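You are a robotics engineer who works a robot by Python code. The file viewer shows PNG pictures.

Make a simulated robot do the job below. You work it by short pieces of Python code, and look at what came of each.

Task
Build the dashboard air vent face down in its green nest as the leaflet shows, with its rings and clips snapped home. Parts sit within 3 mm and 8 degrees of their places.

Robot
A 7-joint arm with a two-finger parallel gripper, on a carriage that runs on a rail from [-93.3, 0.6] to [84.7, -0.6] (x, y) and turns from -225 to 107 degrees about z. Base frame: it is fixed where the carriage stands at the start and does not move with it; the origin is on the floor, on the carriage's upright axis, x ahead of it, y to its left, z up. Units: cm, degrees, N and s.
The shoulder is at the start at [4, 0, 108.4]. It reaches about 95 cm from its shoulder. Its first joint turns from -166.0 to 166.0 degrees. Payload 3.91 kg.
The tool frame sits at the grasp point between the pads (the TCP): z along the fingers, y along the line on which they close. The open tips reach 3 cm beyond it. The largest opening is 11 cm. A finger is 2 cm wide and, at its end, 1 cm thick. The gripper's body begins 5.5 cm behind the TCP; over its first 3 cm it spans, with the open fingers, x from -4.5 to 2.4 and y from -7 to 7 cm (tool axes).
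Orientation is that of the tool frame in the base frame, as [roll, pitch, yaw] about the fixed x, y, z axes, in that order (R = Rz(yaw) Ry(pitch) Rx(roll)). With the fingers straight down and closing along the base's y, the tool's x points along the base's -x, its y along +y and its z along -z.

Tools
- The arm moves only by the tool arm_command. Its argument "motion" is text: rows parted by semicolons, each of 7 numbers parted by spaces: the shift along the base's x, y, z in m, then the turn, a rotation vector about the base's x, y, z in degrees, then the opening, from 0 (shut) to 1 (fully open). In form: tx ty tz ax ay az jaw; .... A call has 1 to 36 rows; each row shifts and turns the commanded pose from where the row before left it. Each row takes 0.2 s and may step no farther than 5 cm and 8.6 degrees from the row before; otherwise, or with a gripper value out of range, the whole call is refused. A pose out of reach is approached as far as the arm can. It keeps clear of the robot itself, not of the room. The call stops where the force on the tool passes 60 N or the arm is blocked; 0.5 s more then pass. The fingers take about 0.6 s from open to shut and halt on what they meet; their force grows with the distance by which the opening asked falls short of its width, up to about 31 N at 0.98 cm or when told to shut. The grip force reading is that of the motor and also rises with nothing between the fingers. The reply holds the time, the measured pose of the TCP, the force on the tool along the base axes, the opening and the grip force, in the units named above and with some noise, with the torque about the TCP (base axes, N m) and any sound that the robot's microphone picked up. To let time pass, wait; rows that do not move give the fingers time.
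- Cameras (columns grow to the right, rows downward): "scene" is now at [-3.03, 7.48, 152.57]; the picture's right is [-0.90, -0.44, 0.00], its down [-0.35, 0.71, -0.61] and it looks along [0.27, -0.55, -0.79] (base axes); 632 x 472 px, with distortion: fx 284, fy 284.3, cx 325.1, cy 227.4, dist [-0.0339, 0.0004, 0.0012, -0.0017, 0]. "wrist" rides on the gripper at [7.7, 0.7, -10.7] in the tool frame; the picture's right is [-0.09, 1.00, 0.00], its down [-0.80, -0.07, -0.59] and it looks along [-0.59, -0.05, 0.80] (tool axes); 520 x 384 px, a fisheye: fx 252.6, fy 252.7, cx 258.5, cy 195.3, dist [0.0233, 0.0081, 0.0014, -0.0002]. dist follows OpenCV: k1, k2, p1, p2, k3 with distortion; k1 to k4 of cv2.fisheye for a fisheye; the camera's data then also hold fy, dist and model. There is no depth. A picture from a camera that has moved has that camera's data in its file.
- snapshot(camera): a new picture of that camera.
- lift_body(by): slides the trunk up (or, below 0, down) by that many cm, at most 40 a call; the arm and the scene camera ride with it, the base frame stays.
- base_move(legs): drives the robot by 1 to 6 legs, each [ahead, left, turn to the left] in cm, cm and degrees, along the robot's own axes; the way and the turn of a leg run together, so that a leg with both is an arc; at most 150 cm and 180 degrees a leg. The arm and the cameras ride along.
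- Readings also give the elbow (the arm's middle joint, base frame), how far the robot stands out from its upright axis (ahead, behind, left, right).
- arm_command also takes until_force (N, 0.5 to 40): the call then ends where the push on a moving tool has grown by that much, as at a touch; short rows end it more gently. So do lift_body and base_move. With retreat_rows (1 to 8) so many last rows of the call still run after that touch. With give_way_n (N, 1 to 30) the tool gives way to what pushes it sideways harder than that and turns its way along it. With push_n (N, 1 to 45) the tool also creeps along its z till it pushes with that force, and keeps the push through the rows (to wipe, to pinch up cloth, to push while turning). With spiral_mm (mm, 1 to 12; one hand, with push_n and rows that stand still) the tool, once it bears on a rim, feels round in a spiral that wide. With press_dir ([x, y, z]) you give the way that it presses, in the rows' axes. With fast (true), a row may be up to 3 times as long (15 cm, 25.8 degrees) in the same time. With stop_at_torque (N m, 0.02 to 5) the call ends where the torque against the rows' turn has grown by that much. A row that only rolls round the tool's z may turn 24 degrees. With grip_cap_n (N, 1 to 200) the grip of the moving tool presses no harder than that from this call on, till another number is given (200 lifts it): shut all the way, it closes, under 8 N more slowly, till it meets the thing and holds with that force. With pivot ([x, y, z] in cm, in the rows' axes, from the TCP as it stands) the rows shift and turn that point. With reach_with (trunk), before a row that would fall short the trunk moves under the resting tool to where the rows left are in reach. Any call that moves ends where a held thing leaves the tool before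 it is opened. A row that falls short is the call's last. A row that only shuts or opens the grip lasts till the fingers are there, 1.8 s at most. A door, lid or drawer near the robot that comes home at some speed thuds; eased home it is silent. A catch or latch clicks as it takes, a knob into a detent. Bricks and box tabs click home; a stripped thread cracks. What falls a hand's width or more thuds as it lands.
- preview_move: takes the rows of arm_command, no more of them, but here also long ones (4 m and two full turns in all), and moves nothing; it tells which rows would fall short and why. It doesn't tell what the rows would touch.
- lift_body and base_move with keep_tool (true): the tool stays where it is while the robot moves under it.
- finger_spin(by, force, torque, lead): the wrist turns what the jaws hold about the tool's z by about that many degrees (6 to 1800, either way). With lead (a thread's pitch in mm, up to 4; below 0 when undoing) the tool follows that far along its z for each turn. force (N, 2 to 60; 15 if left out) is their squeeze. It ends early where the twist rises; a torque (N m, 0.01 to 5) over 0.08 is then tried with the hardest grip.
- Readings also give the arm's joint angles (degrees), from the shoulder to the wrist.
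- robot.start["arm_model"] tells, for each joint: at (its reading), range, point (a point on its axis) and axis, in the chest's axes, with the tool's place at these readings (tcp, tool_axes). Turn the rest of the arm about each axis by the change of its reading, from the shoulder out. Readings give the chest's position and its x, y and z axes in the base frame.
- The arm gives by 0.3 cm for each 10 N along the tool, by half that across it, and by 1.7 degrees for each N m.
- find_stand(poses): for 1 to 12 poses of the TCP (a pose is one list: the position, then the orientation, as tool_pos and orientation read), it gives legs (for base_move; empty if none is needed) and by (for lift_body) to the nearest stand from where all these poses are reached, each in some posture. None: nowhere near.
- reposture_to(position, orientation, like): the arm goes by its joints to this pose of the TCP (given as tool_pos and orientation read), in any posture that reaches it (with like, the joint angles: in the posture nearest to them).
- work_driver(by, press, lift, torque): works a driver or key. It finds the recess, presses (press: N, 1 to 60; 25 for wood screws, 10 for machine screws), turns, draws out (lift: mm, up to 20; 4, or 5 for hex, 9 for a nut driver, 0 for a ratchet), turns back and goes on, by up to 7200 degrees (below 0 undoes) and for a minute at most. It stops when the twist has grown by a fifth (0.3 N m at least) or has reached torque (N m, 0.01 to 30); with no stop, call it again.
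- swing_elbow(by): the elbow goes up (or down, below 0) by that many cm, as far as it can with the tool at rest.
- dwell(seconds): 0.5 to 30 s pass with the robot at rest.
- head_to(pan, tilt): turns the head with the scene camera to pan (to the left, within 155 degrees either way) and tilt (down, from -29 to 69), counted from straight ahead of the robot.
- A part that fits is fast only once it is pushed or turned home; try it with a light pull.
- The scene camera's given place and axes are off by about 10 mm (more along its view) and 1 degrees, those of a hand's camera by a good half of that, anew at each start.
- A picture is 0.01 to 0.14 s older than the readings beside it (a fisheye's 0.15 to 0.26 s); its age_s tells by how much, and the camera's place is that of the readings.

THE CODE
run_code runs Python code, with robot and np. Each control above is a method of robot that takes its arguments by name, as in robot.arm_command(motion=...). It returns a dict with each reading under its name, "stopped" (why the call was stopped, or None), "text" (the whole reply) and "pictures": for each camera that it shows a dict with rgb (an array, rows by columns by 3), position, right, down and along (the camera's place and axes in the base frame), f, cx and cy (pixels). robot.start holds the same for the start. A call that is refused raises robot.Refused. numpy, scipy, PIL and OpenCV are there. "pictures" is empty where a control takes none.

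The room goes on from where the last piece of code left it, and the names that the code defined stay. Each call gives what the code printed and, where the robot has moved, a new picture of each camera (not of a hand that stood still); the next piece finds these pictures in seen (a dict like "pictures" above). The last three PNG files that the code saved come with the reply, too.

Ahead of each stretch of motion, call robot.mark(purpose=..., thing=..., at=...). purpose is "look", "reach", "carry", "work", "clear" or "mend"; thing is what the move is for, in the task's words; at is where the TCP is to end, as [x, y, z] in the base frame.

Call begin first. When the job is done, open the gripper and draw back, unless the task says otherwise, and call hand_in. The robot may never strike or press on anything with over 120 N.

Request:
begin()

```text
The code runs in /workdir/runs/start0.
time_s: 0.0
tool_pos: [44.56, -12.92, 117.46]
orientation: [180.0, -0.1, -180.0]
contact_force: [0.4, -0.2, -0.3]
torque: [0.0, 0.01, -0.01]
opening: 10.99
grip_force: 0.1
joint angles: [66.2, 8.3, 53.6, 103.3, -7.0, 71.9, -10.7]
elbow: [10.01, -6.0, 145.51]
trunk travel left (down, up): [-52.9, 6.1]
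robot x, y, heading: [-0.07, 0.18, 0.0]
stands out: [105.7, 114.4, 22.0, 20.9]
chest position: [0.03, 0.06, 108.36]
chest axes: [[1.0, 0.0, 0.0], [0.0, 1.0, 0.0], [0.0, 0.0, 1.0]]
head pan, tilt: [-63.7, 52.4]
at 0 s; pictures: scene, wrist
```

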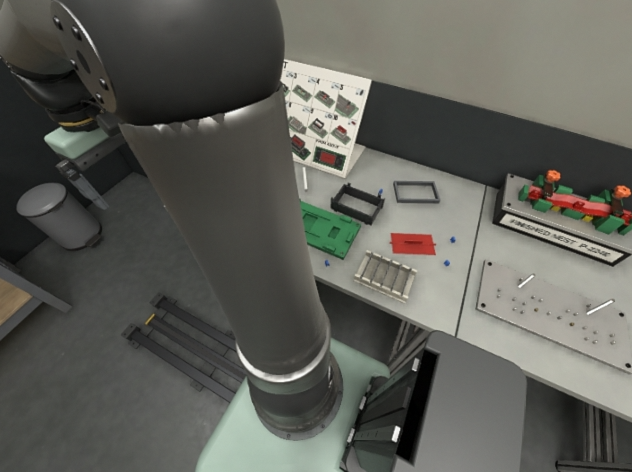

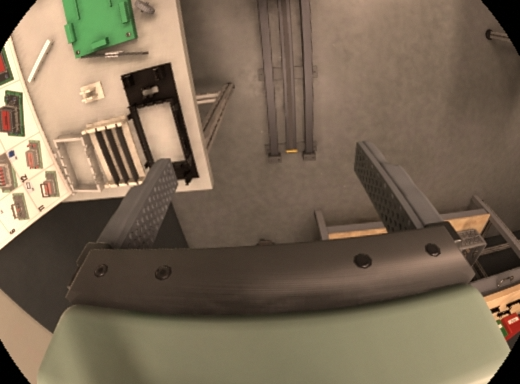

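```python
import numpy as np, cv2, os
from PIL import Image
print(os.getcwd())
s=robot.start
for k,v in s.items():
    if k!='pictures': print(k, v)
for c,p in s['pictures'].items():
    print(c,{k:v for k,v in p.items() if k!='rgb'})
def save(rgb,name,box=None,scale=3):
    im=Image.fromarray(rgb)
    if box: im=im.crop(box)
    im=im.resize((int(im.width*scale),int(im.height*scale)),Image.LANCZOS)
    im.save(name)
save(s['pictures']['scene']['rgb'],'a.png',(270,50,490,320),5)
save(s['pictures']['wrist']['rgb'],'b.png',(0,0,260,260),4)
```

```text
/workdir/runs/start0
stopped None
text time_s: 0.0
tool_pos: [44.56, -12.92, 117.46]
orientation: [180.0, -0.1, -180.0]
contact_force: [0.4, -0.2, -0.3]
torque: [0.0, 0.01, -0.01]
opening: 10.99
grip_force: 0.1
joint angles: [66.2, 8.3, 53.6, 103.3, -7.0, 71.9, -10.7]
elbow: [10.01, -6.0, 145.51]
trunk travel left (down, up): [-52.9, 6.1]
robot x, y, heading: [-0.07, 0.18, 0.0]
stands out: [105.7, 114.4, 22.0, 20.9]
chest position: [0.03, 0.06, 108.36]
chest axes: [[1.0, 0.0, 0.0], [0.0, 1.0, 0.0], [0.0, 0.0, 1.0]]
head pan, tilt: [-63.7, 52.4]
time_s 0.0
tool_pos [44.56, -12.92, 117.46]
orientation [180.0, -0.1, -180.0]
contact_force [0.4, -0.2, -0.3]
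torque [0.0, 0.01, -0.01]
opening 10.99
grip_force 0.1
joint angles [66.2, 8.3, 53.6, 103.3, -7.0, 71.9, -10.7]
elbow [10.01, -6.0, 145.51]
trunk travel left (down, up) [-52.9, 6.1]
robot x, y, heading [-0.07, 0.18, 0.0]
stands out [105.7, 114.4, 22.0, 20.9]
chest position [0.03, 0.06, 108.36]
chest axes [[1.0, 0.0, 0.0], [0.0, 1.0, 0.0], [0.0, 0.0, 1.0]]
head pan, tilt [-63.7, 52.4]
arm_model {'at': [66.19, 8.28, 53.58, 103.33, -7.03, 71.86, -10.72], 'range': [[-164.0, 164.0], [-84.0, 118.0], [-147.0, 147.0], [2.0, 147.0], [-164.0, 164.0], [-115.0, 115.0], [-172.0, 172.0]], 'point': [[4.0, 0.0, -16.0], [4.0, 0.0, 0.0], [4.66, -1.5, 11.28], [9.89, -5.81, 37.28], [21.71, -8.51, 37.26], [44.57, -12.84, 29.64], [44.57, -12.84, 22.64]], 'axis': [[0.0, 0.0, -1.0], [0.9149, 0.4037, 0.0], [0.0581, -0.1318, 0.9896], [0.2217, 0.9682, 0.1159], [0.9338, -0.1766, -0.3113], [0.1856, 0.9826, -0.0005], [-0.0001, -0.0005, -1.0]], 'slides': [False, False, False, False, False, False, False], 'tcp': [44.56, -12.85, 9.14], 'tool_axes': [[-1.0, -0.0004, 0.0001], [-0.0004, 1.0, -0.0005], [-0.0001, -0.0005, -1.0]]}
scene {'position': array([ -3.03,   7.48, 152.57]), 'right': array([-0.8962, -0.4437,  0.    ]), 'down': array([-0.3515,  0.7101, -0.6101]), 'along': array([ 0.2707, -0.5468, -0.7923]), 'f': 284.0, 'cx': 325.1, 'cy': 227.4, 'fy': 284.3, 'dist': array([-0.0339,  0.0004,  0.0012, -0.0017,  0.    ]), 'model': 'radial', 'age_s': 0.056}
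wrist {'position': array([ 36.64, -12.31, 128.17]), 'right': array([ 0.0875,  0.9962, -0.0021]), 'down': array([ 0.801 , -0.0692,  0.5946]), 'along': array([ 0.5922, -0.0537, -0.8039]), 'f': 252.6, 'cx': 258.5, 'cy': 195.3, 'fy': 252.7, 'dist': array([ 0.0233,  0.0081,  0.0014, -0.0002]), 'model': 'fisheye', 'age_s': 0.252}
at 0 s; pictures: a.png, b.png
```

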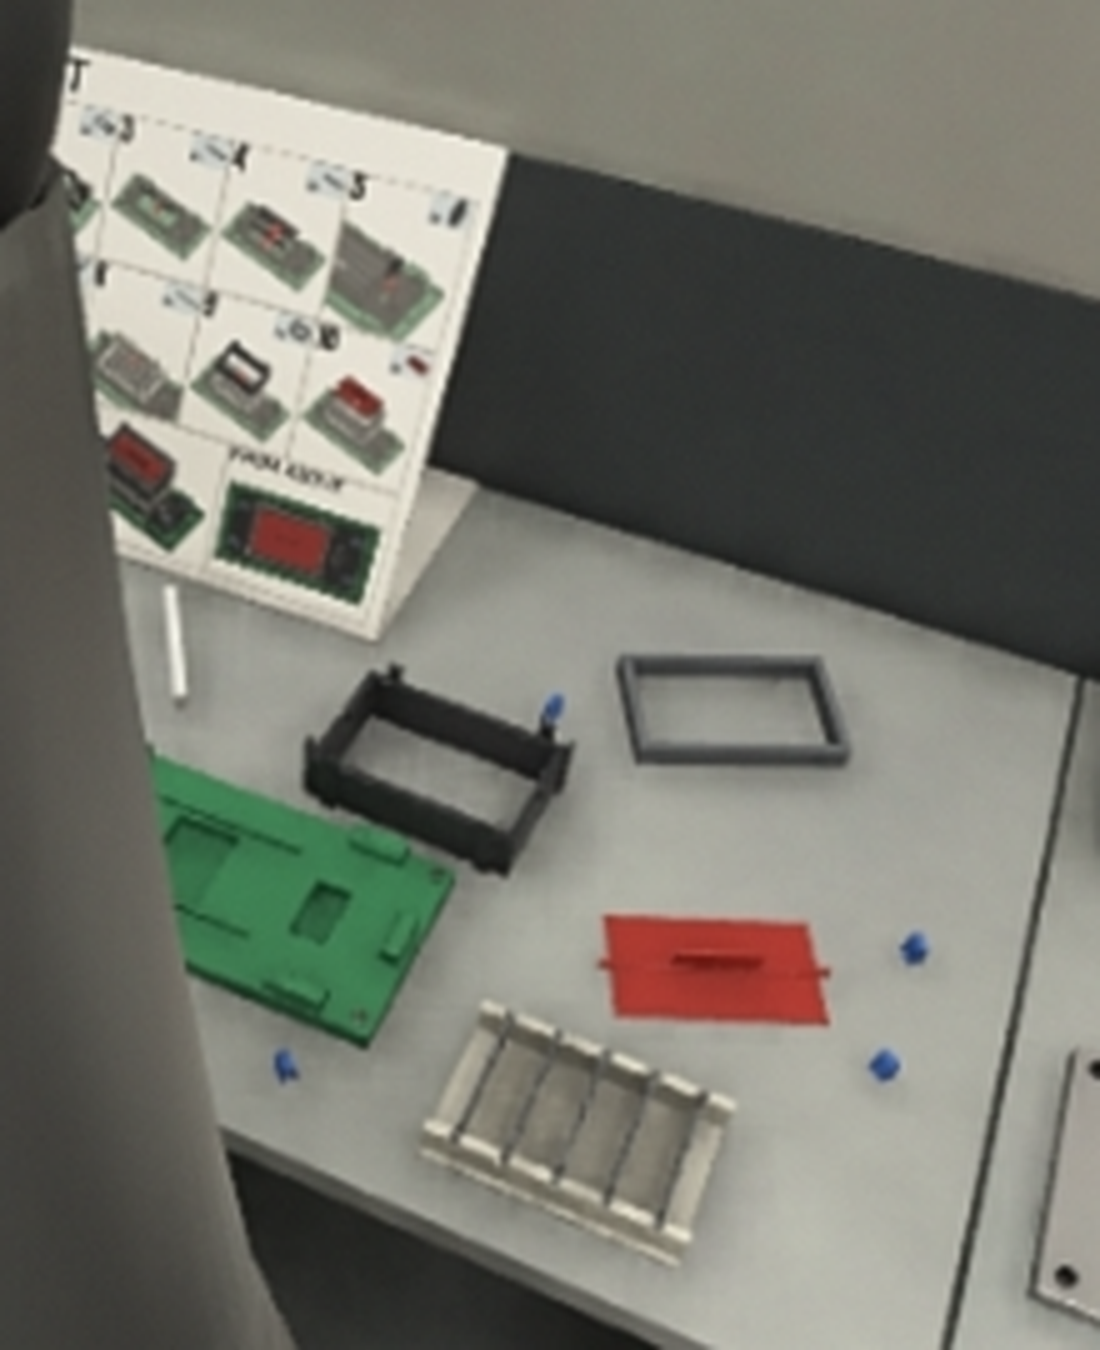

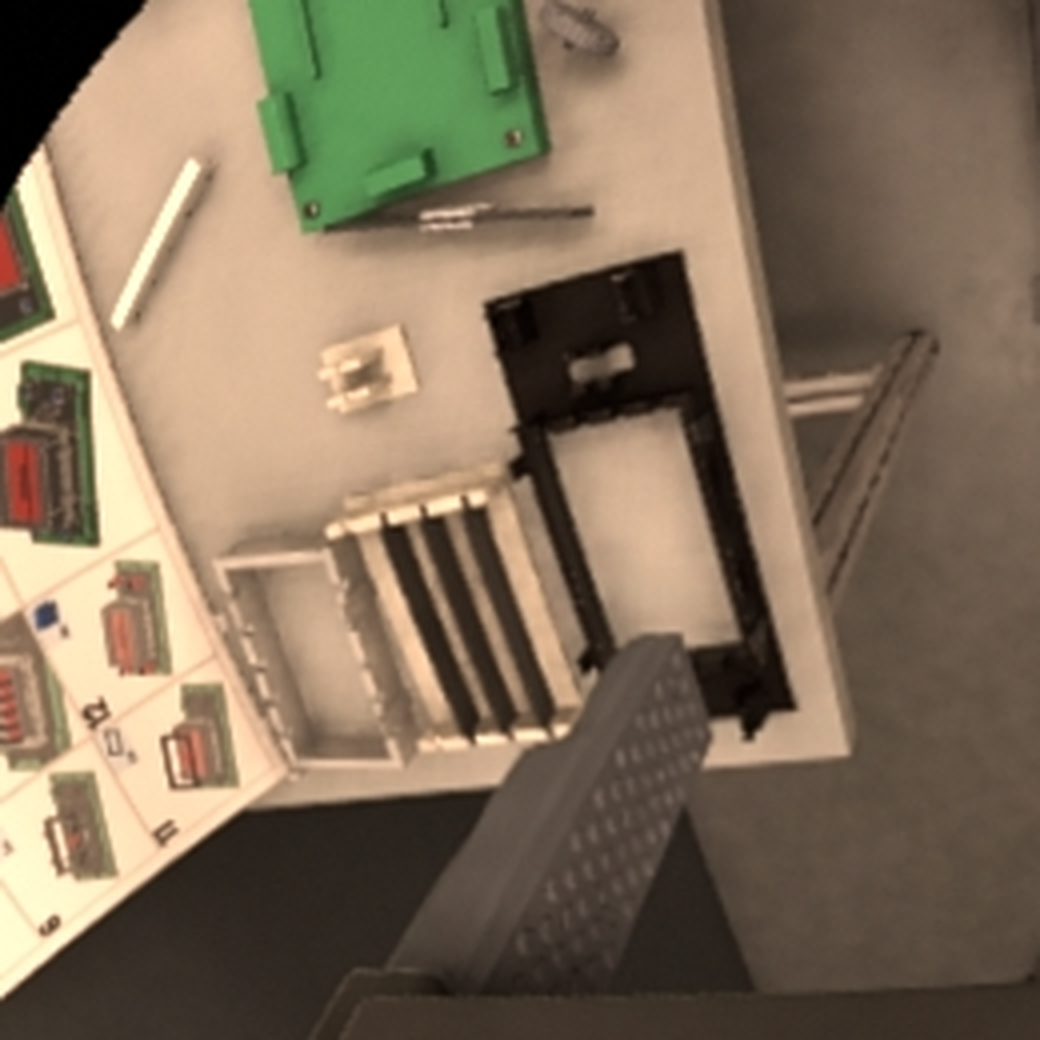

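```python
from scipy.spatial.transform import Rotation as Rot
def camR(p): return np.array([p['right'],p['down'],p['along']]).T
def Kof(p): return np.array([[p['f'],0,p['cx']],[0,p['fy'],p['cy']],[0,0,1.]])
def ray(p,uv):
    u,v=uv
    if p['model']=='fisheye':
        x=(u-p['cx'])/p['f']; y=(v-p['cy'])/p['fy']; td=np.hypot(x,y); k=p['dist']; t=td
        for i in range(20):
            t=td/(1+k[0]*t**2+k[1]*t**4+k[2]*t**6+k[3]*t**8)
        d=np.array([np.sin(t)*x/max(td,1e-9),np.sin(t)*y/max(td,1e-9),np.cos(t)])
    else:
        q=cv2.undistortPoints(np.array([[[u,v]]],float),Kof(p),np.array(p['dist'],float))[0,0]
        d=np.array([q[0],q[1],1]); d/=np.linalg.norm(d)
    d=camR(p)@d
    return d/np.linalg.norm(d)
def proj(p,P):
    P=np.asarray(P,float); sh=P.shape
    q=(P.reshape(-1,3)-p['position'])@camR(p)
    k=p['dist']
    if p['model']=='fisheye':
        r=np.hypot(q[:,0],q[:,1]); t=np.arctan2(r,q[:,2])
        td=t*(1+k[0]*t**2+k[1]*t**4+k[2]*t**6+k[3]*t**8)
        x=q[:,0]/np.maximum(r,1e-9)*td; y=q[:,1]/np.maximum(r,1e-9)*td
    else:
        a=q[:,0]/q[:,2]; b=q[:,1]/q[:,2]; r2=a*a+b*b
        rad=1+k[0]*r2+k[1]*r2**2+k[4]*r2**3
        x=a*rad+2*k[2]*a*b+k[3]*(r2+2*a*a); y=b*rad+k[2]*(r2+2*b*b)+2*k[3]*a*b
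    return np.stack([x*p['f']+p['cx'],y*p['fy']+p['cy']],-1).reshape(sh[:-1]+(2,))
def onz(p,uv,z):
    d=ray(p,uv); o=np.array(p['position']); return o+d*(z-o[2])/d[2]
def tri(*obs):
    A=np.zeros((3,3)); b=np.zeros(3)
    for p,uv in obs:
        d=ray(p,uv); M=np.eye(3)-np.outer(d,d); A+=M; b+=M@p['position']
    X=np.linalg.solve(A,b)
    return X,[np.round(proj(p,X)-np.array(uv),1) for p,uv in obs]
np.set_printoptions(precision=2,suppress=True,linewidth=160)
S0=s['pictures']['scene']; W0=s['pictures']['wrist']
def A(u,v): return (270+u/5-.5,50+v/5-.5)
def B(u,v): return (u/4-.5,v/4-.5)
print(tri((S0,A(170,587)),(W0,B(120,328))))
print(tri((S0,A(181,700)),(W0,B(197,160))))
for z in (75,80,85,90):
  print(z,[onz(S0,A(*q),z) for q in [(378,640),(452,880),(366,1045),(1080,680),(220,1125)]],[onz(W0,B(*q),z) for q in [(290,775),(305,232),(548,150),(850,755)]])
```

```text
(array([ 34.88, -53.31,  91.8 ]), [array([-0.1,  0.4]), array([-0.7,  0.4])])
(array([ 29.56, -45.29,  91.65]), [array([ 0.3, -1. ]), array([ 1.6, -0.7])])
75 [array([ 27.46, -72.13,  75.  ]), array([ 13.02, -52.16,  75.  ]), array([ 12.92, -37.36,  75.  ]), array([-24.12, -92.99,  75.  ]), array([ 18.59, -28.21,  75.  ])] [array([ 69.97, -74.19,  75.  ]), array([ 33.11, -54.14,  75.  ]), array([ 33.08, -37.44,  75.  ]), array([ 72.51, -27.68,  75.  ])]
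80 [array([ 25.49, -67.  ,  80.  ]), array([ 11.99, -48.31,  80.  ]), array([ 11.89, -34.47,  80.  ]), array([-22.76, -86.51,  80.  ]), array([ 17.2 , -25.91,  80.  ])] [array([ 66.84, -68.37,  80.  ]), array([ 33.44, -50.2 ,  80.  ]), array([ 33.41, -35.08,  80.  ]), array([ 69.13, -26.24,  80.  ])]
85 [array([ 23.53, -61.87,  85.  ]), array([ 10.95, -44.47,  85.  ]), array([ 10.86, -31.58,  85.  ]), array([-21.41, -80.04,  85.  ]), array([ 15.8 , -23.61,  85.  ])] [array([ 63.7 , -62.55,  85.  ]), array([ 33.77, -46.27,  85.  ]), array([ 33.75, -32.72,  85.  ]), array([ 65.76, -24.79,  85.  ])]
90 [array([ 21.56, -56.74,  90.  ]), array([  9.92, -40.63,  90.  ]), array([  9.84, -28.69,  90.  ]), array([-20.05, -73.56,  90.  ]), array([ 14.41, -21.31,  90.  ])] [array([ 60.57, -56.73,  90.  ]), array([ 34.11, -42.34,  90.  ]), array([ 34.08, -30.35,  90.  ]), array([ 62.39, -23.34,  90.  ])]
at 0 s; pictures: none, as the robot has not moved
```

```python
from scipy.spatial.transform import Slerp
import pickle, time
# leaflet top right corner: assume same x as bottom right
br=onz(S0,A(378,640),91); d=ray(S0,A(512,150)); o=S0['position']; print(br,o+d*(br[0]-o[0])/d[0], onz(S0,A(480,483),91))
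print(onz(W0,B(290,775),91))
ST={'r':s}
def Rof(r): return Rot.from_euler('xyz',r['orientation'],degrees=True)
def cur(): r=ST['r']; return np.array(r['tool_pos']),Rof(r)
def Rdown(yaw): # yaw 0 = start orientation (tool x along -x)
    return Rot.from_euler('z',yaw,degrees=True)*Rot.from_matrix(np.diag([-1.,1,-1]))
def mkrows(wps,p=None,R=None,j=None,v=4.0,w=7.5):
    # wps: list of (pos,R or None,jaw or None[,v])
    if p is None: p,R=cur()
    if j is None: j=ST.get('jaw',1.0)
    rows=[]
    for wp in wps:
        p1=np.array(wp[0],float); R1=wp[1] if wp[1] is not None else R; j1=wp[2] if wp[2] is not None else j
        vv=wp[3] if len(wp)>3 else v
        rv=(R1*R.inv()).as_rotvec(degrees=True)
        n=max(1,int(np.ceil(max(np.linalg.norm(p1-p)/vv,np.linalg.norm(rv)/w)-1e-9)))
        for i in range(n):
            rows.append(list((p1-p)/n/100)+list(rv/n)+[j+(j1-j)*(i+1)/n])
        p,R,j=p1,R1,j1
    return rows
def fmt(rows): return '; '.join(' '.join('%.5f'%x for x in r) for r in rows)
def prev(wps,**k):
    r=robot.preview_move(motion=fmt(mkrows(wps,**k))); print(r['text'] if isinstance(r,dict) else r)
def Rlook(v,up,off=19):
    # tool whose camera ray at 'off' deg from tool z points along v ; tool x roughly along up
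    v=np.array(v,float); v/=np.linalg.norm(v); u=np.array(up,float); u-=v*(u@v); u/=np.linalg.norm(u)
    a=np.radians(off); z=v*np.cos(a)+u*np.sin(a); x=u*np.cos(a)-v*np.sin(a)
    return Rot.from_matrix(np.array([x,np.cross(z,x),z]).T)
CAM=np.array([7.7,0.7,-10.7])
RL=Rlook([0,-0.9,-0.43],[-1,0,0])
for xc in (50,40,30):
    c=np.array([xc,-42,113.]); P=c-RL.apply(CAM); print(P,RL.as_euler('xyz',degrees=True))
    prev([(P,RL,1)])
```

```text
[ 21.17 -55.71  91.  ] [ 21.17 -71.24 115.33] [ 21.27 -73.8   91.  ]
[ 59.94 -55.57  91.  ]
[ 53.8  -53.69 108.19] [-114.31   -8.07  162.74]
every row is in reach
[ 43.8  -53.69 108.19] [-114.31   -8.07  162.74]
every row is in reach
[ 33.8  -53.69 108.19] [-114.31   -8.07  162.74]
every row is in reach
at 0 s; pictures: scene, wrist
```

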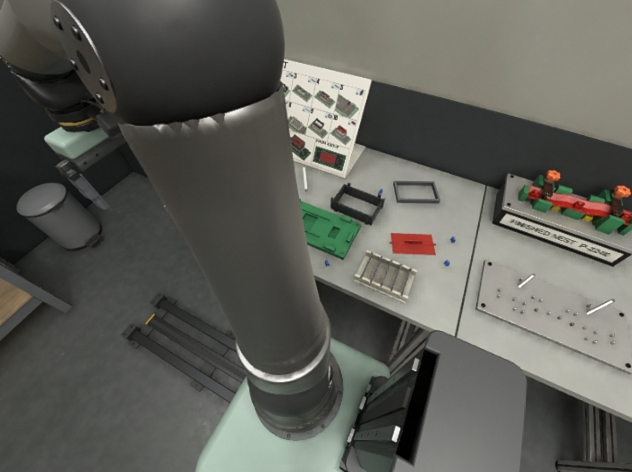

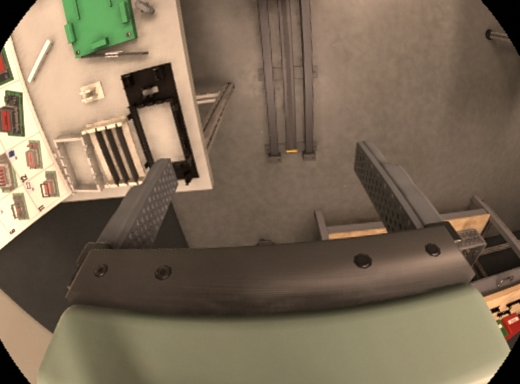

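```python
PICS={}
def go(wps,show=True,v=4.0,w=7.5,tail=0,**k):
    rows=mkrows(wps,v=v,w=w)
    rows+= [[0]*6+[rows[-1][6]]]*tail
    r=robot.arm_command(motion=fmt(rows),**k)
    ST['r']=r; ST['jaw']=rows[-1][6]
    if show: rep(r)
    return r
def rep(r):
    print('t',r['time_s'],'pos',r['tool_pos'],'ori',r['orientation'],'F',r['contact_force'],'T',r['torque'],'open',r['opening'],'grip',r['grip_force'],'| stopped:',r['stopped'])
    known=('time_s','tool_pos','orientation','contact_force','torque','opening','grip_force','joint angles','elbow','trunk travel','robot x','stands out','chest','head pan')
    for l in r['text'].split('\n'):
        if not l.startswith(known): print('   >',l)
def snap(name,cam='wrist',n=6):
    ims=[];ps=[]
    for i in range(n):
        r=robot.snapshot(camera=cam); p=r['pictures'][cam]; ims.append(p['rgb'].astype(float)); ps.append(p)
    p=dict(ps[-1]); p['rgb']=np.clip(np.mean(ims,0)+.5,0,255).astype(np.uint8); p['fl']=np.mean(ims,0).astype(np.float32)
    for k in ('position','right','down','along'): p[k]=np.mean([q[k] for q in ps],0)
    p['tcp'],p['R']=cur(); p['open']=ST['r']['opening']
    PICS[name]=p
    return p
RL=Rlook([0,-0.843,-0.537],[-1,0,0])
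c=np.array([31,-46.6,114.]); P=c-RL.apply(CAM); print(P)
p0,R0=cur()
Rm=Slerp([0,1],Rot.concatenate([R0,RL]))(0.4)
Pm=np.array([39,-33,116.])
robot.mark(purpose='look',thing='leaflet',at=list(P))
go([(Pm,Rm,1)])
r=robot.snapshot(camera='wrist'); print(r.keys(), r['text'])
snap('mid'); snap('mid_s','scene')
go([(P,RL,1)])
snap('L1')
save(PICS['mid']['rgb'],'a.png',None,2.5)
save(np.rot90(PICS['L1']['rgb'],-1).copy(),'b.png',None,3)
```

```text
[ 34.8  -57.62 107.81]
t 1.7 pos [39.0, -32.83, 116.06] ori [-157.0, -6.0, 175.1] F [0.3, 0.2, -0.2] T [0.02, -0.01, 0.0] open 10.99 grip 0.3 | stopped: None
   > joints allow a turn about the tool's z of: [190.0, -180.0]
dict_keys(['stopped', 'text', 'taken', 'pictures']) taken
t 3.6 pos [34.92, -57.7, 107.69] ori [-121.0, -9.9, 163.8] F [0.4, -0.2, -0.9] T [0.02, 0.0, -0.01] open 10.99 grip 0.0 | stopped: None
   > joints allow a turn about the tool's z of: [150.0, -180.0]
at 4 s; pictures: scene, wrist, a.png, b.png
```

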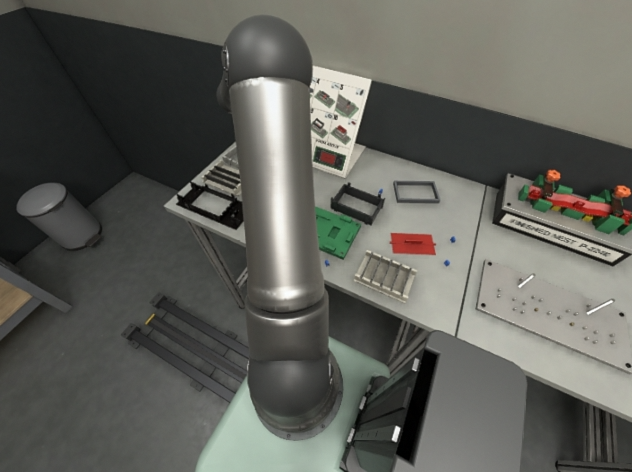

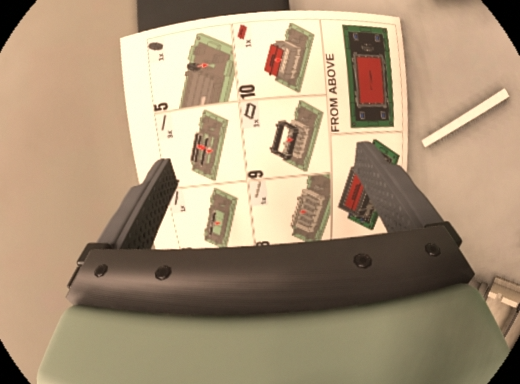

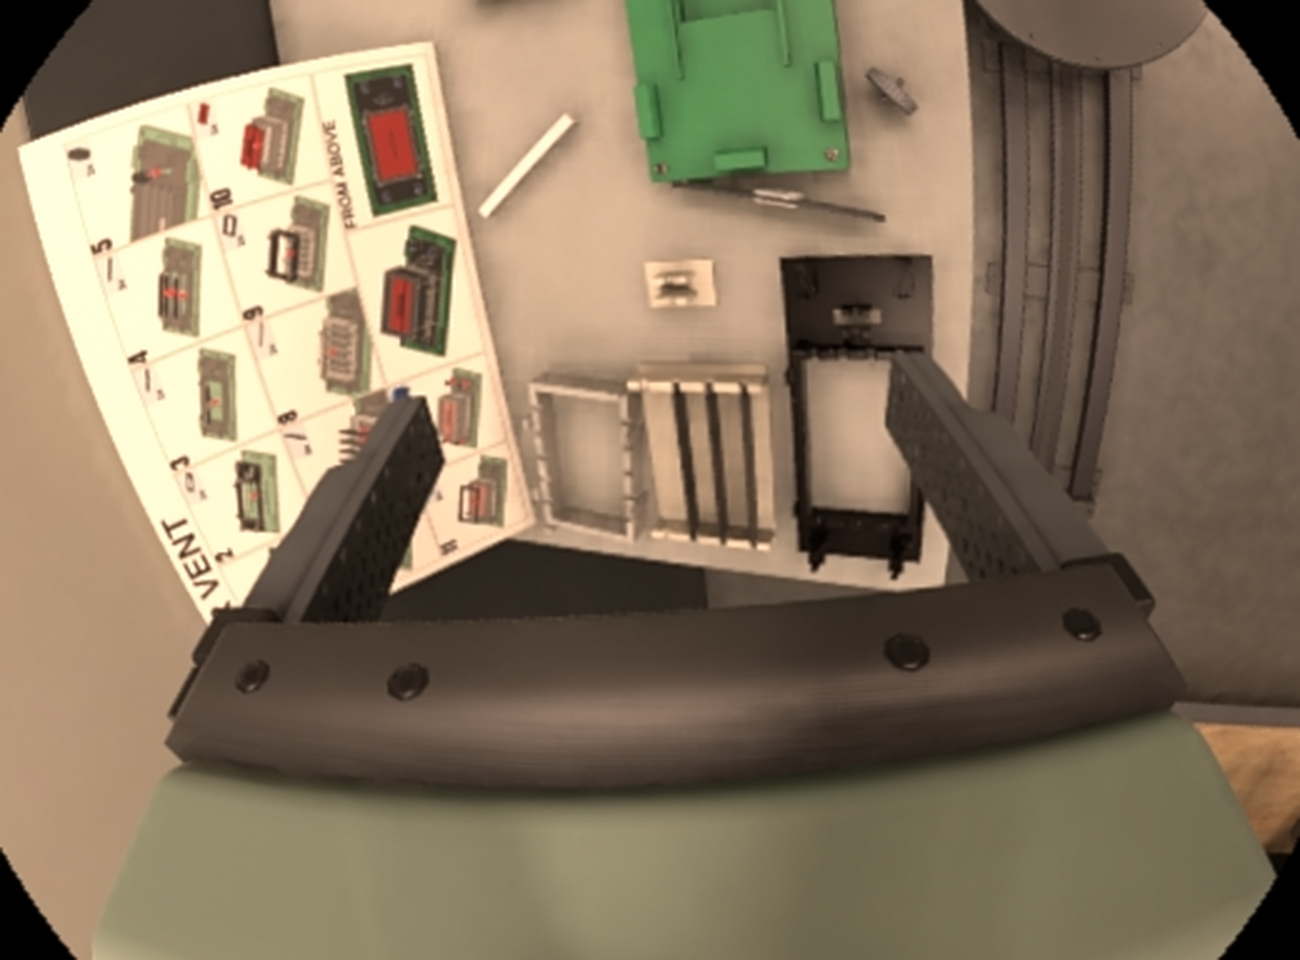

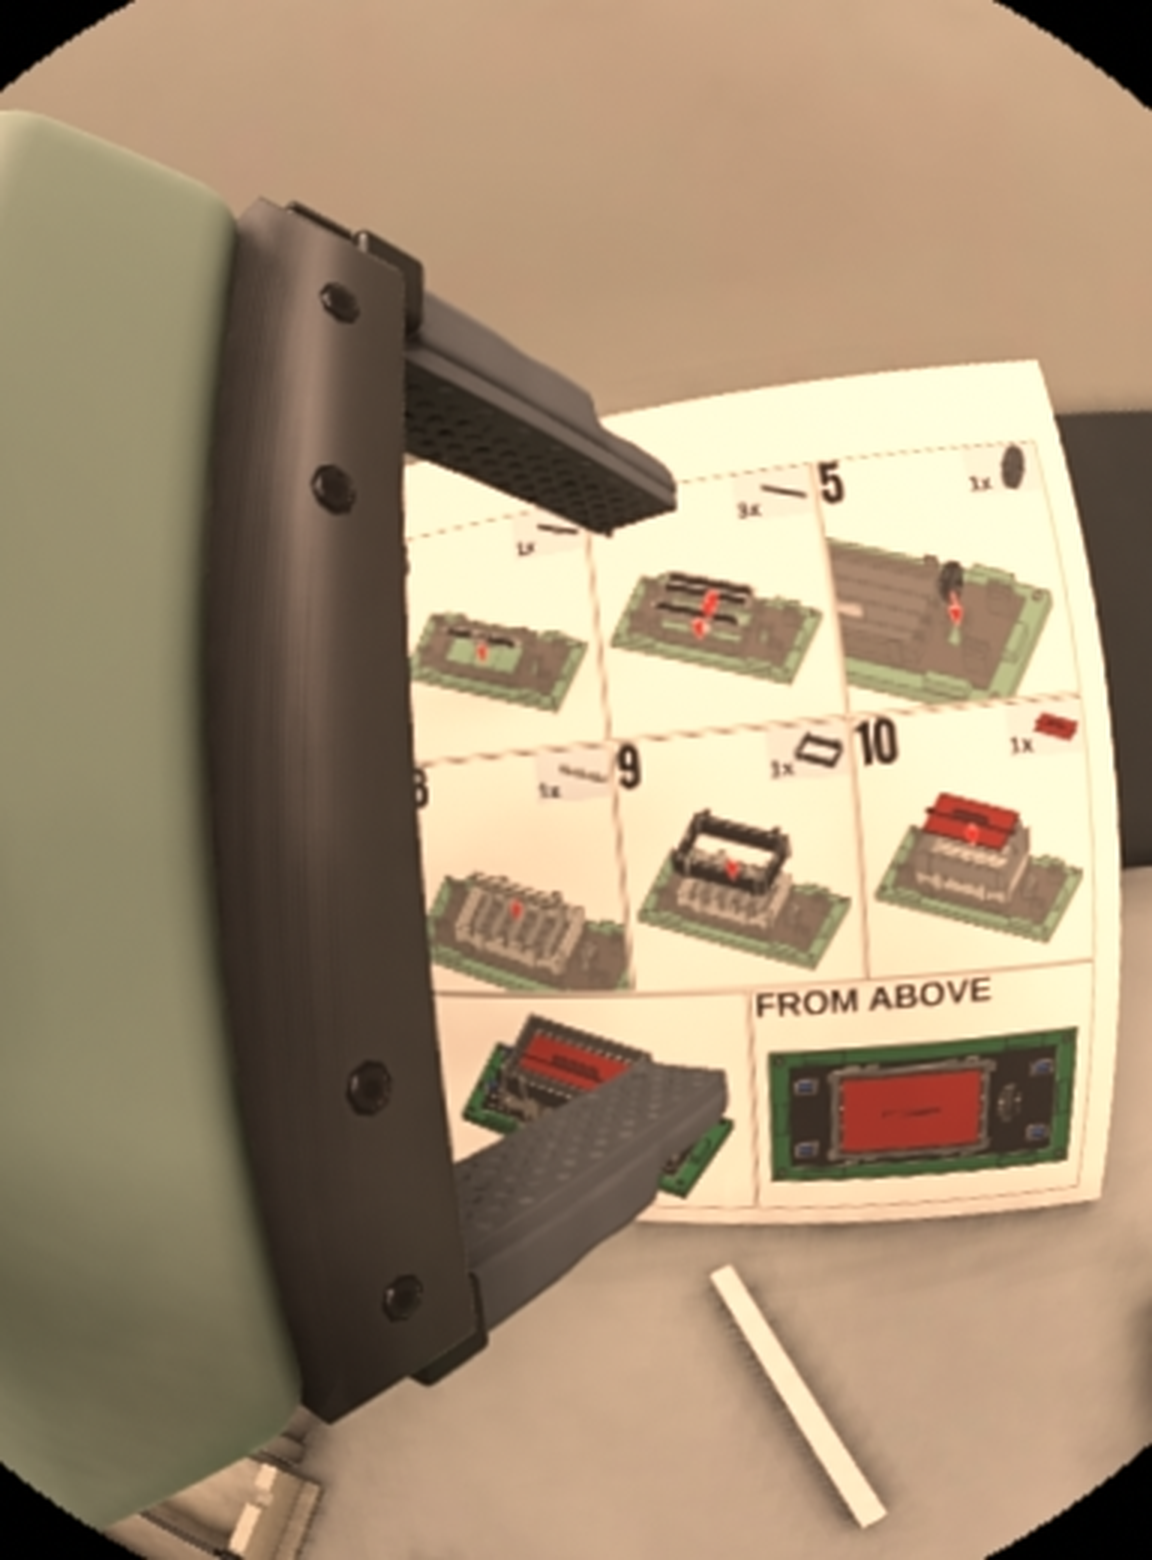

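```python
robot.mark(purpose='look',thing='leaflet',at=[P[0]+20,P[1],P[2]])
go([(P+[10,0,0],RL,1)]); snap('L2',n=10)
go([(P+[20,0,0],RL,1)]); snap('L3',n=10)
def plane_view(p,O,ex,ey,w,h,ppc,interp=cv2.INTER_CUBIC):
    us=(np.arange(int(w*ppc))+.5)/ppc; vs=(np.arange(int(h*ppc))+.5)/ppc
    U,V=np.meshgrid(us,vs)
    X=np.array(O)[None,None]+U[...,None]*np.array(ex)+V[...,None]*np.array(ey)
    uv=proj(p,X).astype(np.float32)
    im=cv2.remap(p.get('fl',p['rgb'].astype(np.float32)),uv[...,0],uv[...,1],interp)
    return im
def enh(im,g=1.0,sh=0,sig=4):
    im=np.clip(im,0,255)/255.
    if sh: im=im+sh*(im-cv2.GaussianBlur(im,(0,0),sig))
    return (np.clip(im,0,1)**g*255).astype(np.uint8)
ey=np.array([0,0.537,-0.843]); 
for nm,x0,f in (('L3',62,'a.png'),('L2',52,'b.png'),('L1',42,'c.png')):
    im=plane_view(PICS[nm],[x0,-71.24,115.33],[-1,0,0],ey,22,30,48)
    Image.fromarray(enh(im,1.0,0.8,5)).save(f)
```

```text
t 4.7 pos [44.54, -57.47, 107.95] ori [-121.0, -10.0, 163.7] F [-0.4, 0.0, -0.7] T [0.0, 0.0, 0.02] open 10.99 grip 0.2 | stopped: None
   > joints allow a turn about the tool's z of: [160.0, -180.0]
t 5.8 pos [55.0, -58.04, 107.63] ori [-121.1, -10.2, 163.7] F [-1.0, 1.3, -0.1] T [-0.03, -0.02, 0.03] open 10.99 grip 0.1 | stopped: None
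   > joints allow a turn about the tool's z of: [170.0, -160.0]
at 6 s; pictures: scene, wrist, a.png, b.png, c.png
```

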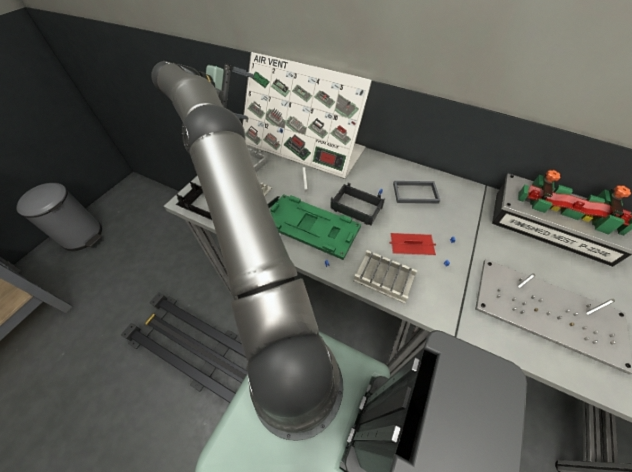

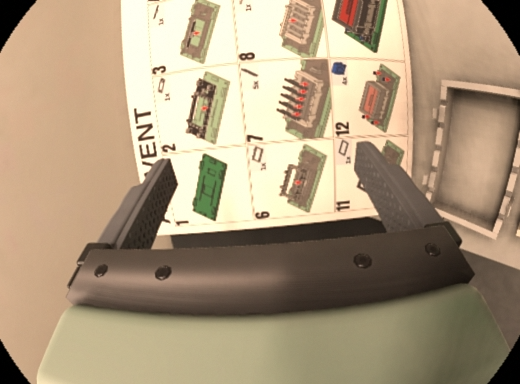

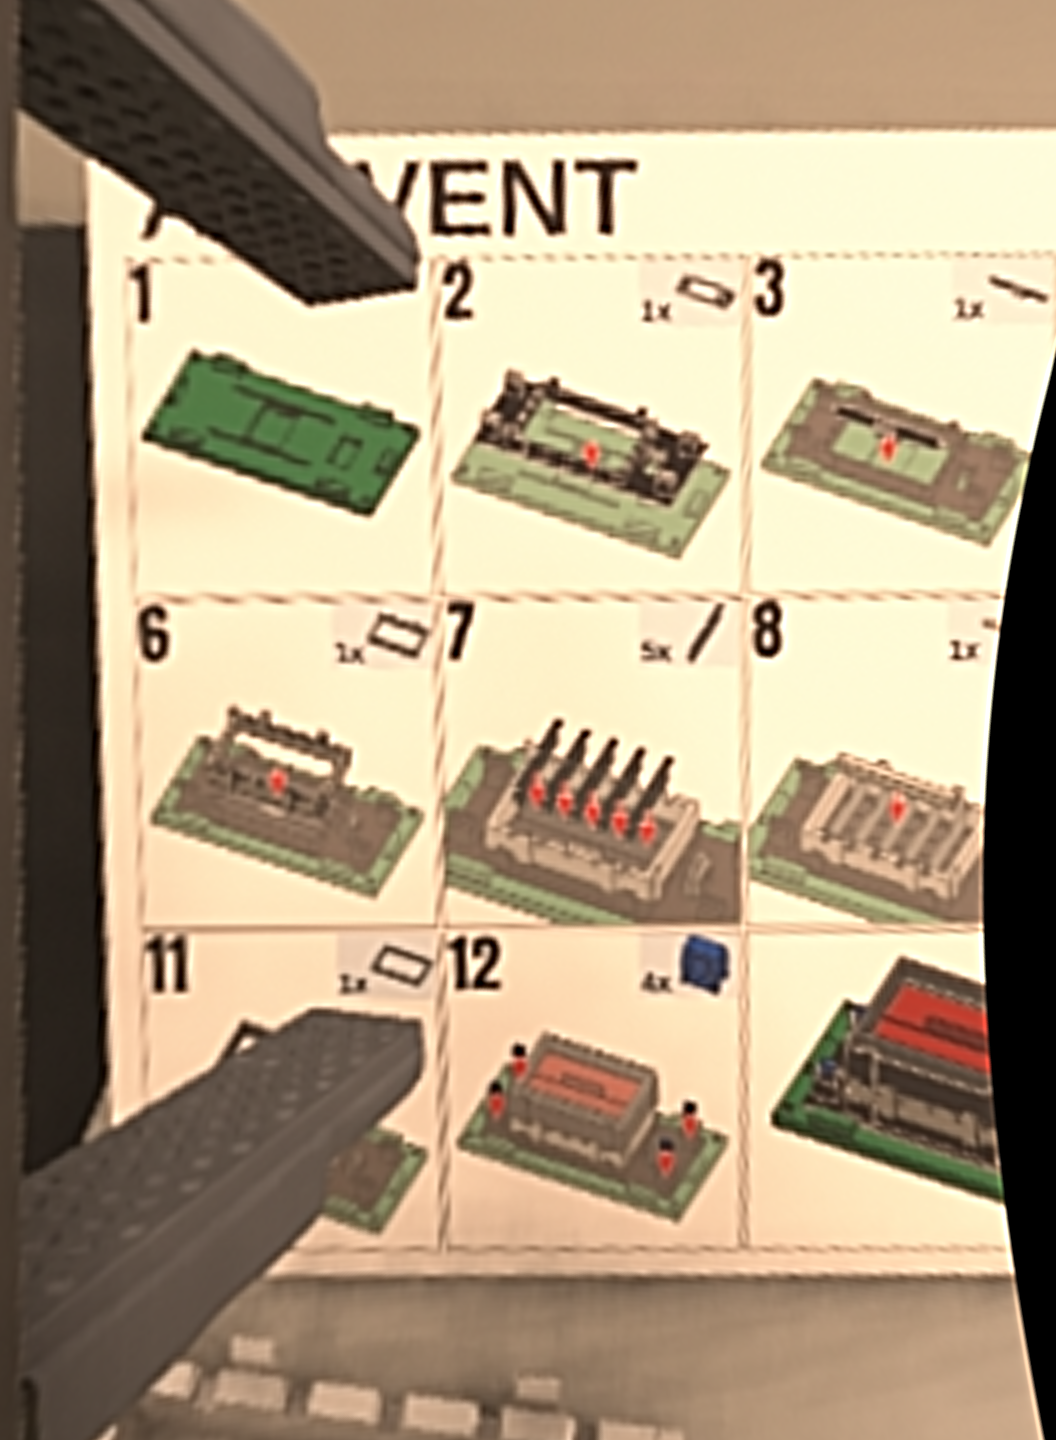

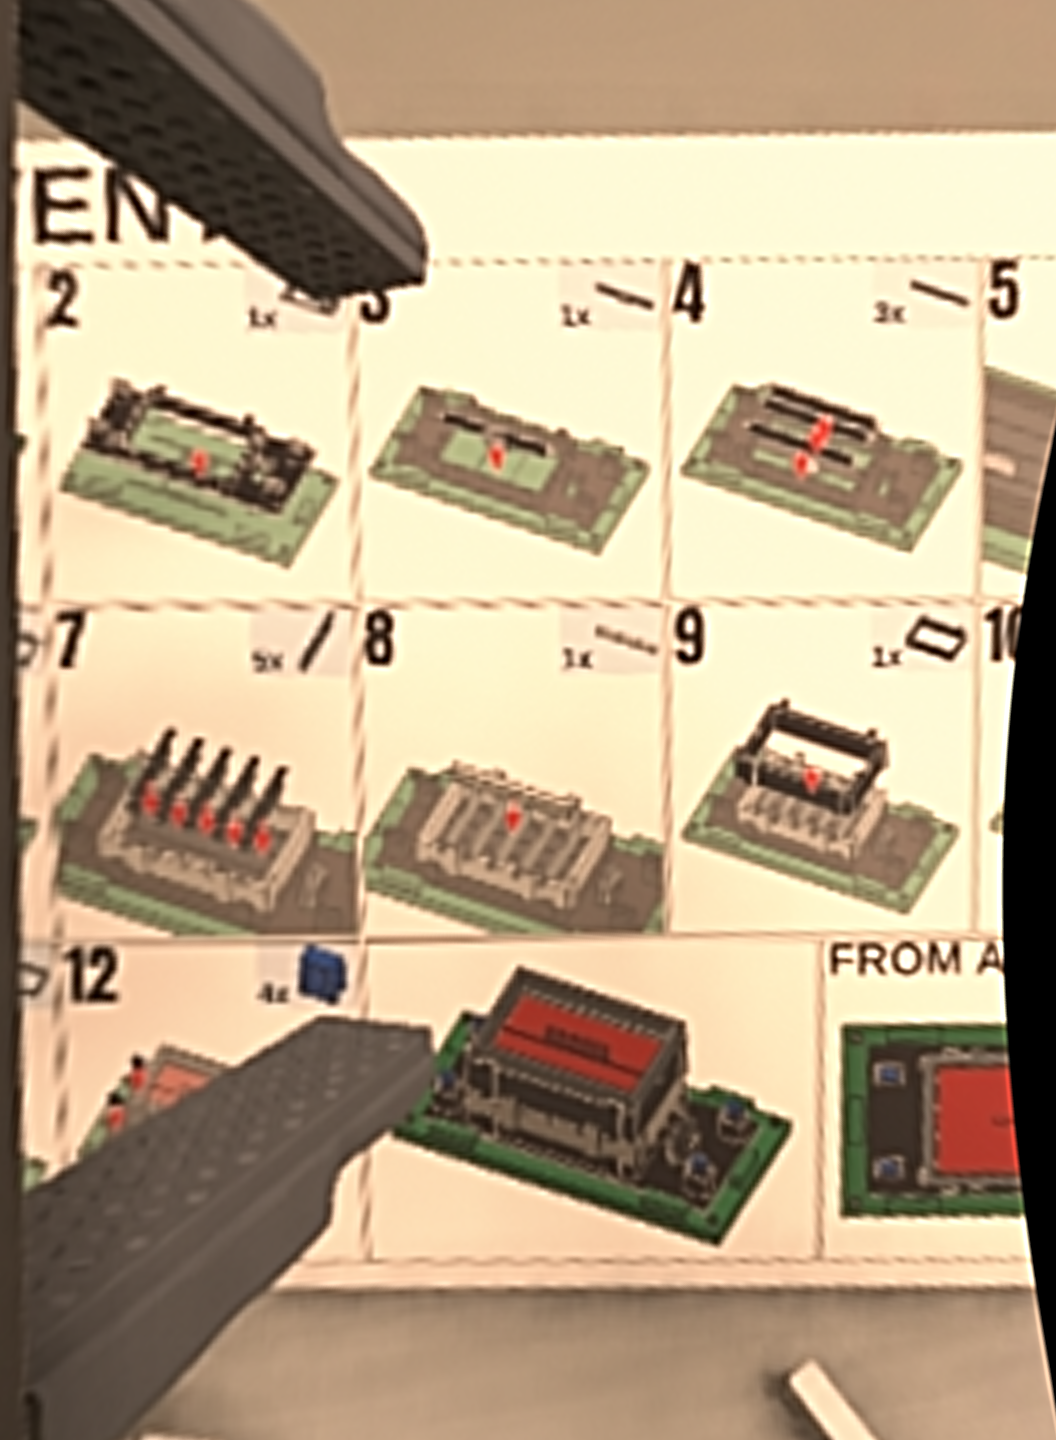

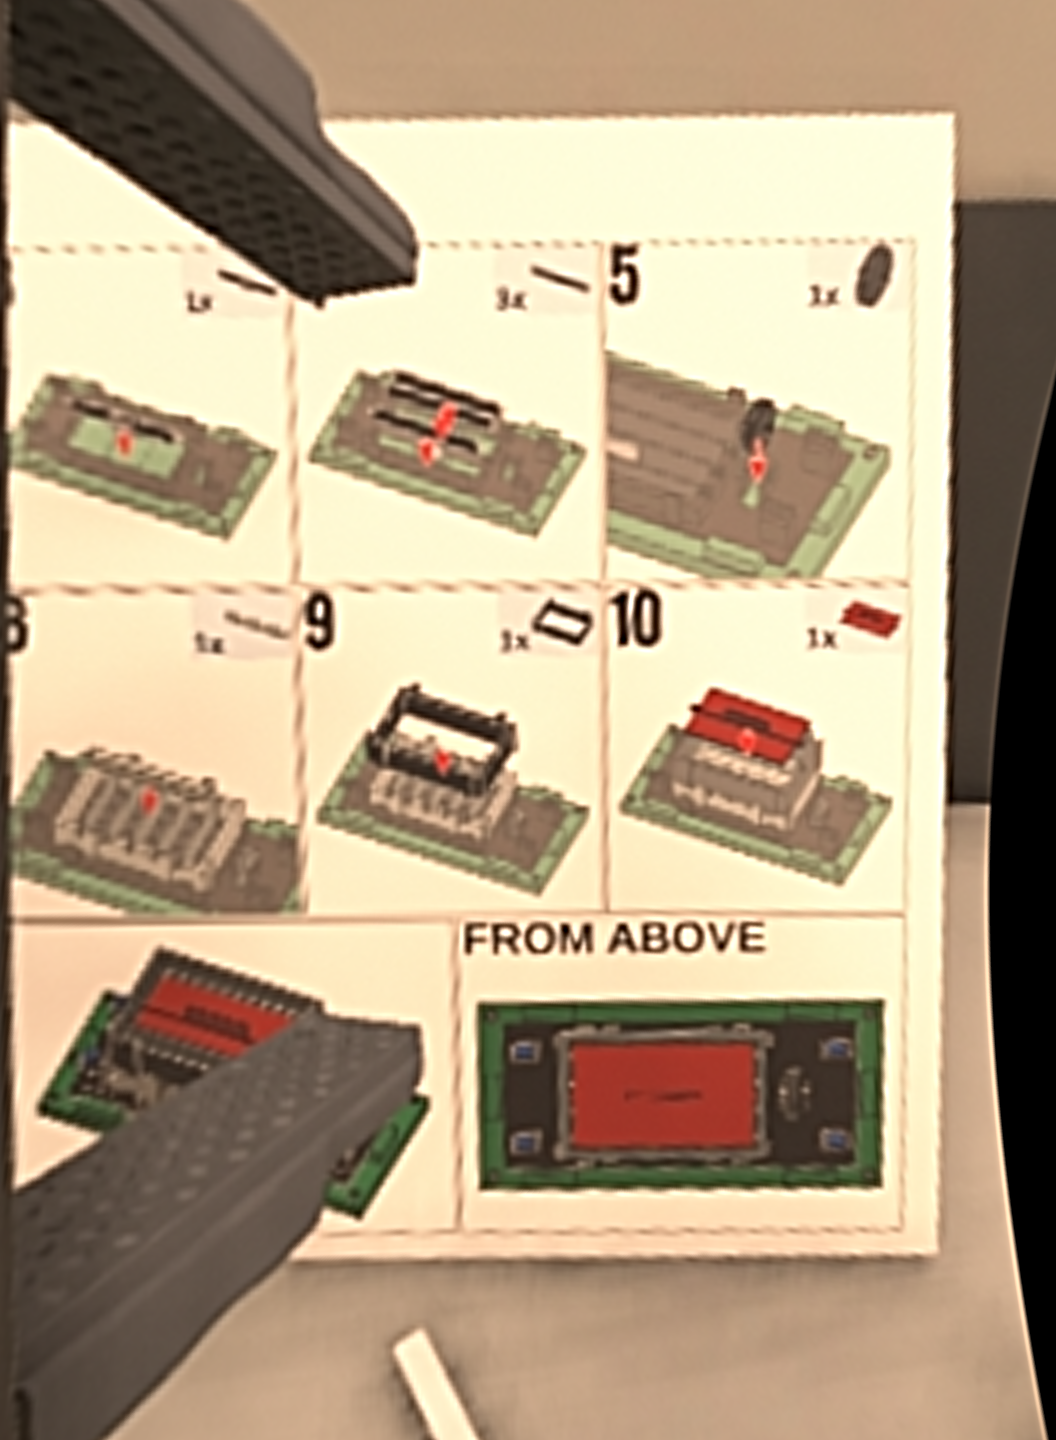

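```python
snap('S3','scene',n=10)
def crop(p,box,scale,name,g=1.0,sh=0.6):
    x0,y0,x1,y1=box
    im=p.get('fl',p['rgb'].astype(np.float32))[y0:y1,x0:x1]
    im=cv2.resize(im,None,fx=scale,fy=scale,interpolation=cv2.INTER_CUBIC)
    Image.fromarray(enh(im,g,sh,scale*1.0)).save(name)
crop(PICS['mid'],(240,0,390,130),9,'a.png',0.8)
crop(PICS['mid'],(200,130,390,240),7,'b.png',0.7)
crop(PICS['S3'],(230,150,480,310),6,'c.png',0.9)
```

```text
at 6 s; pictures: a.png, b.png, c.png
```

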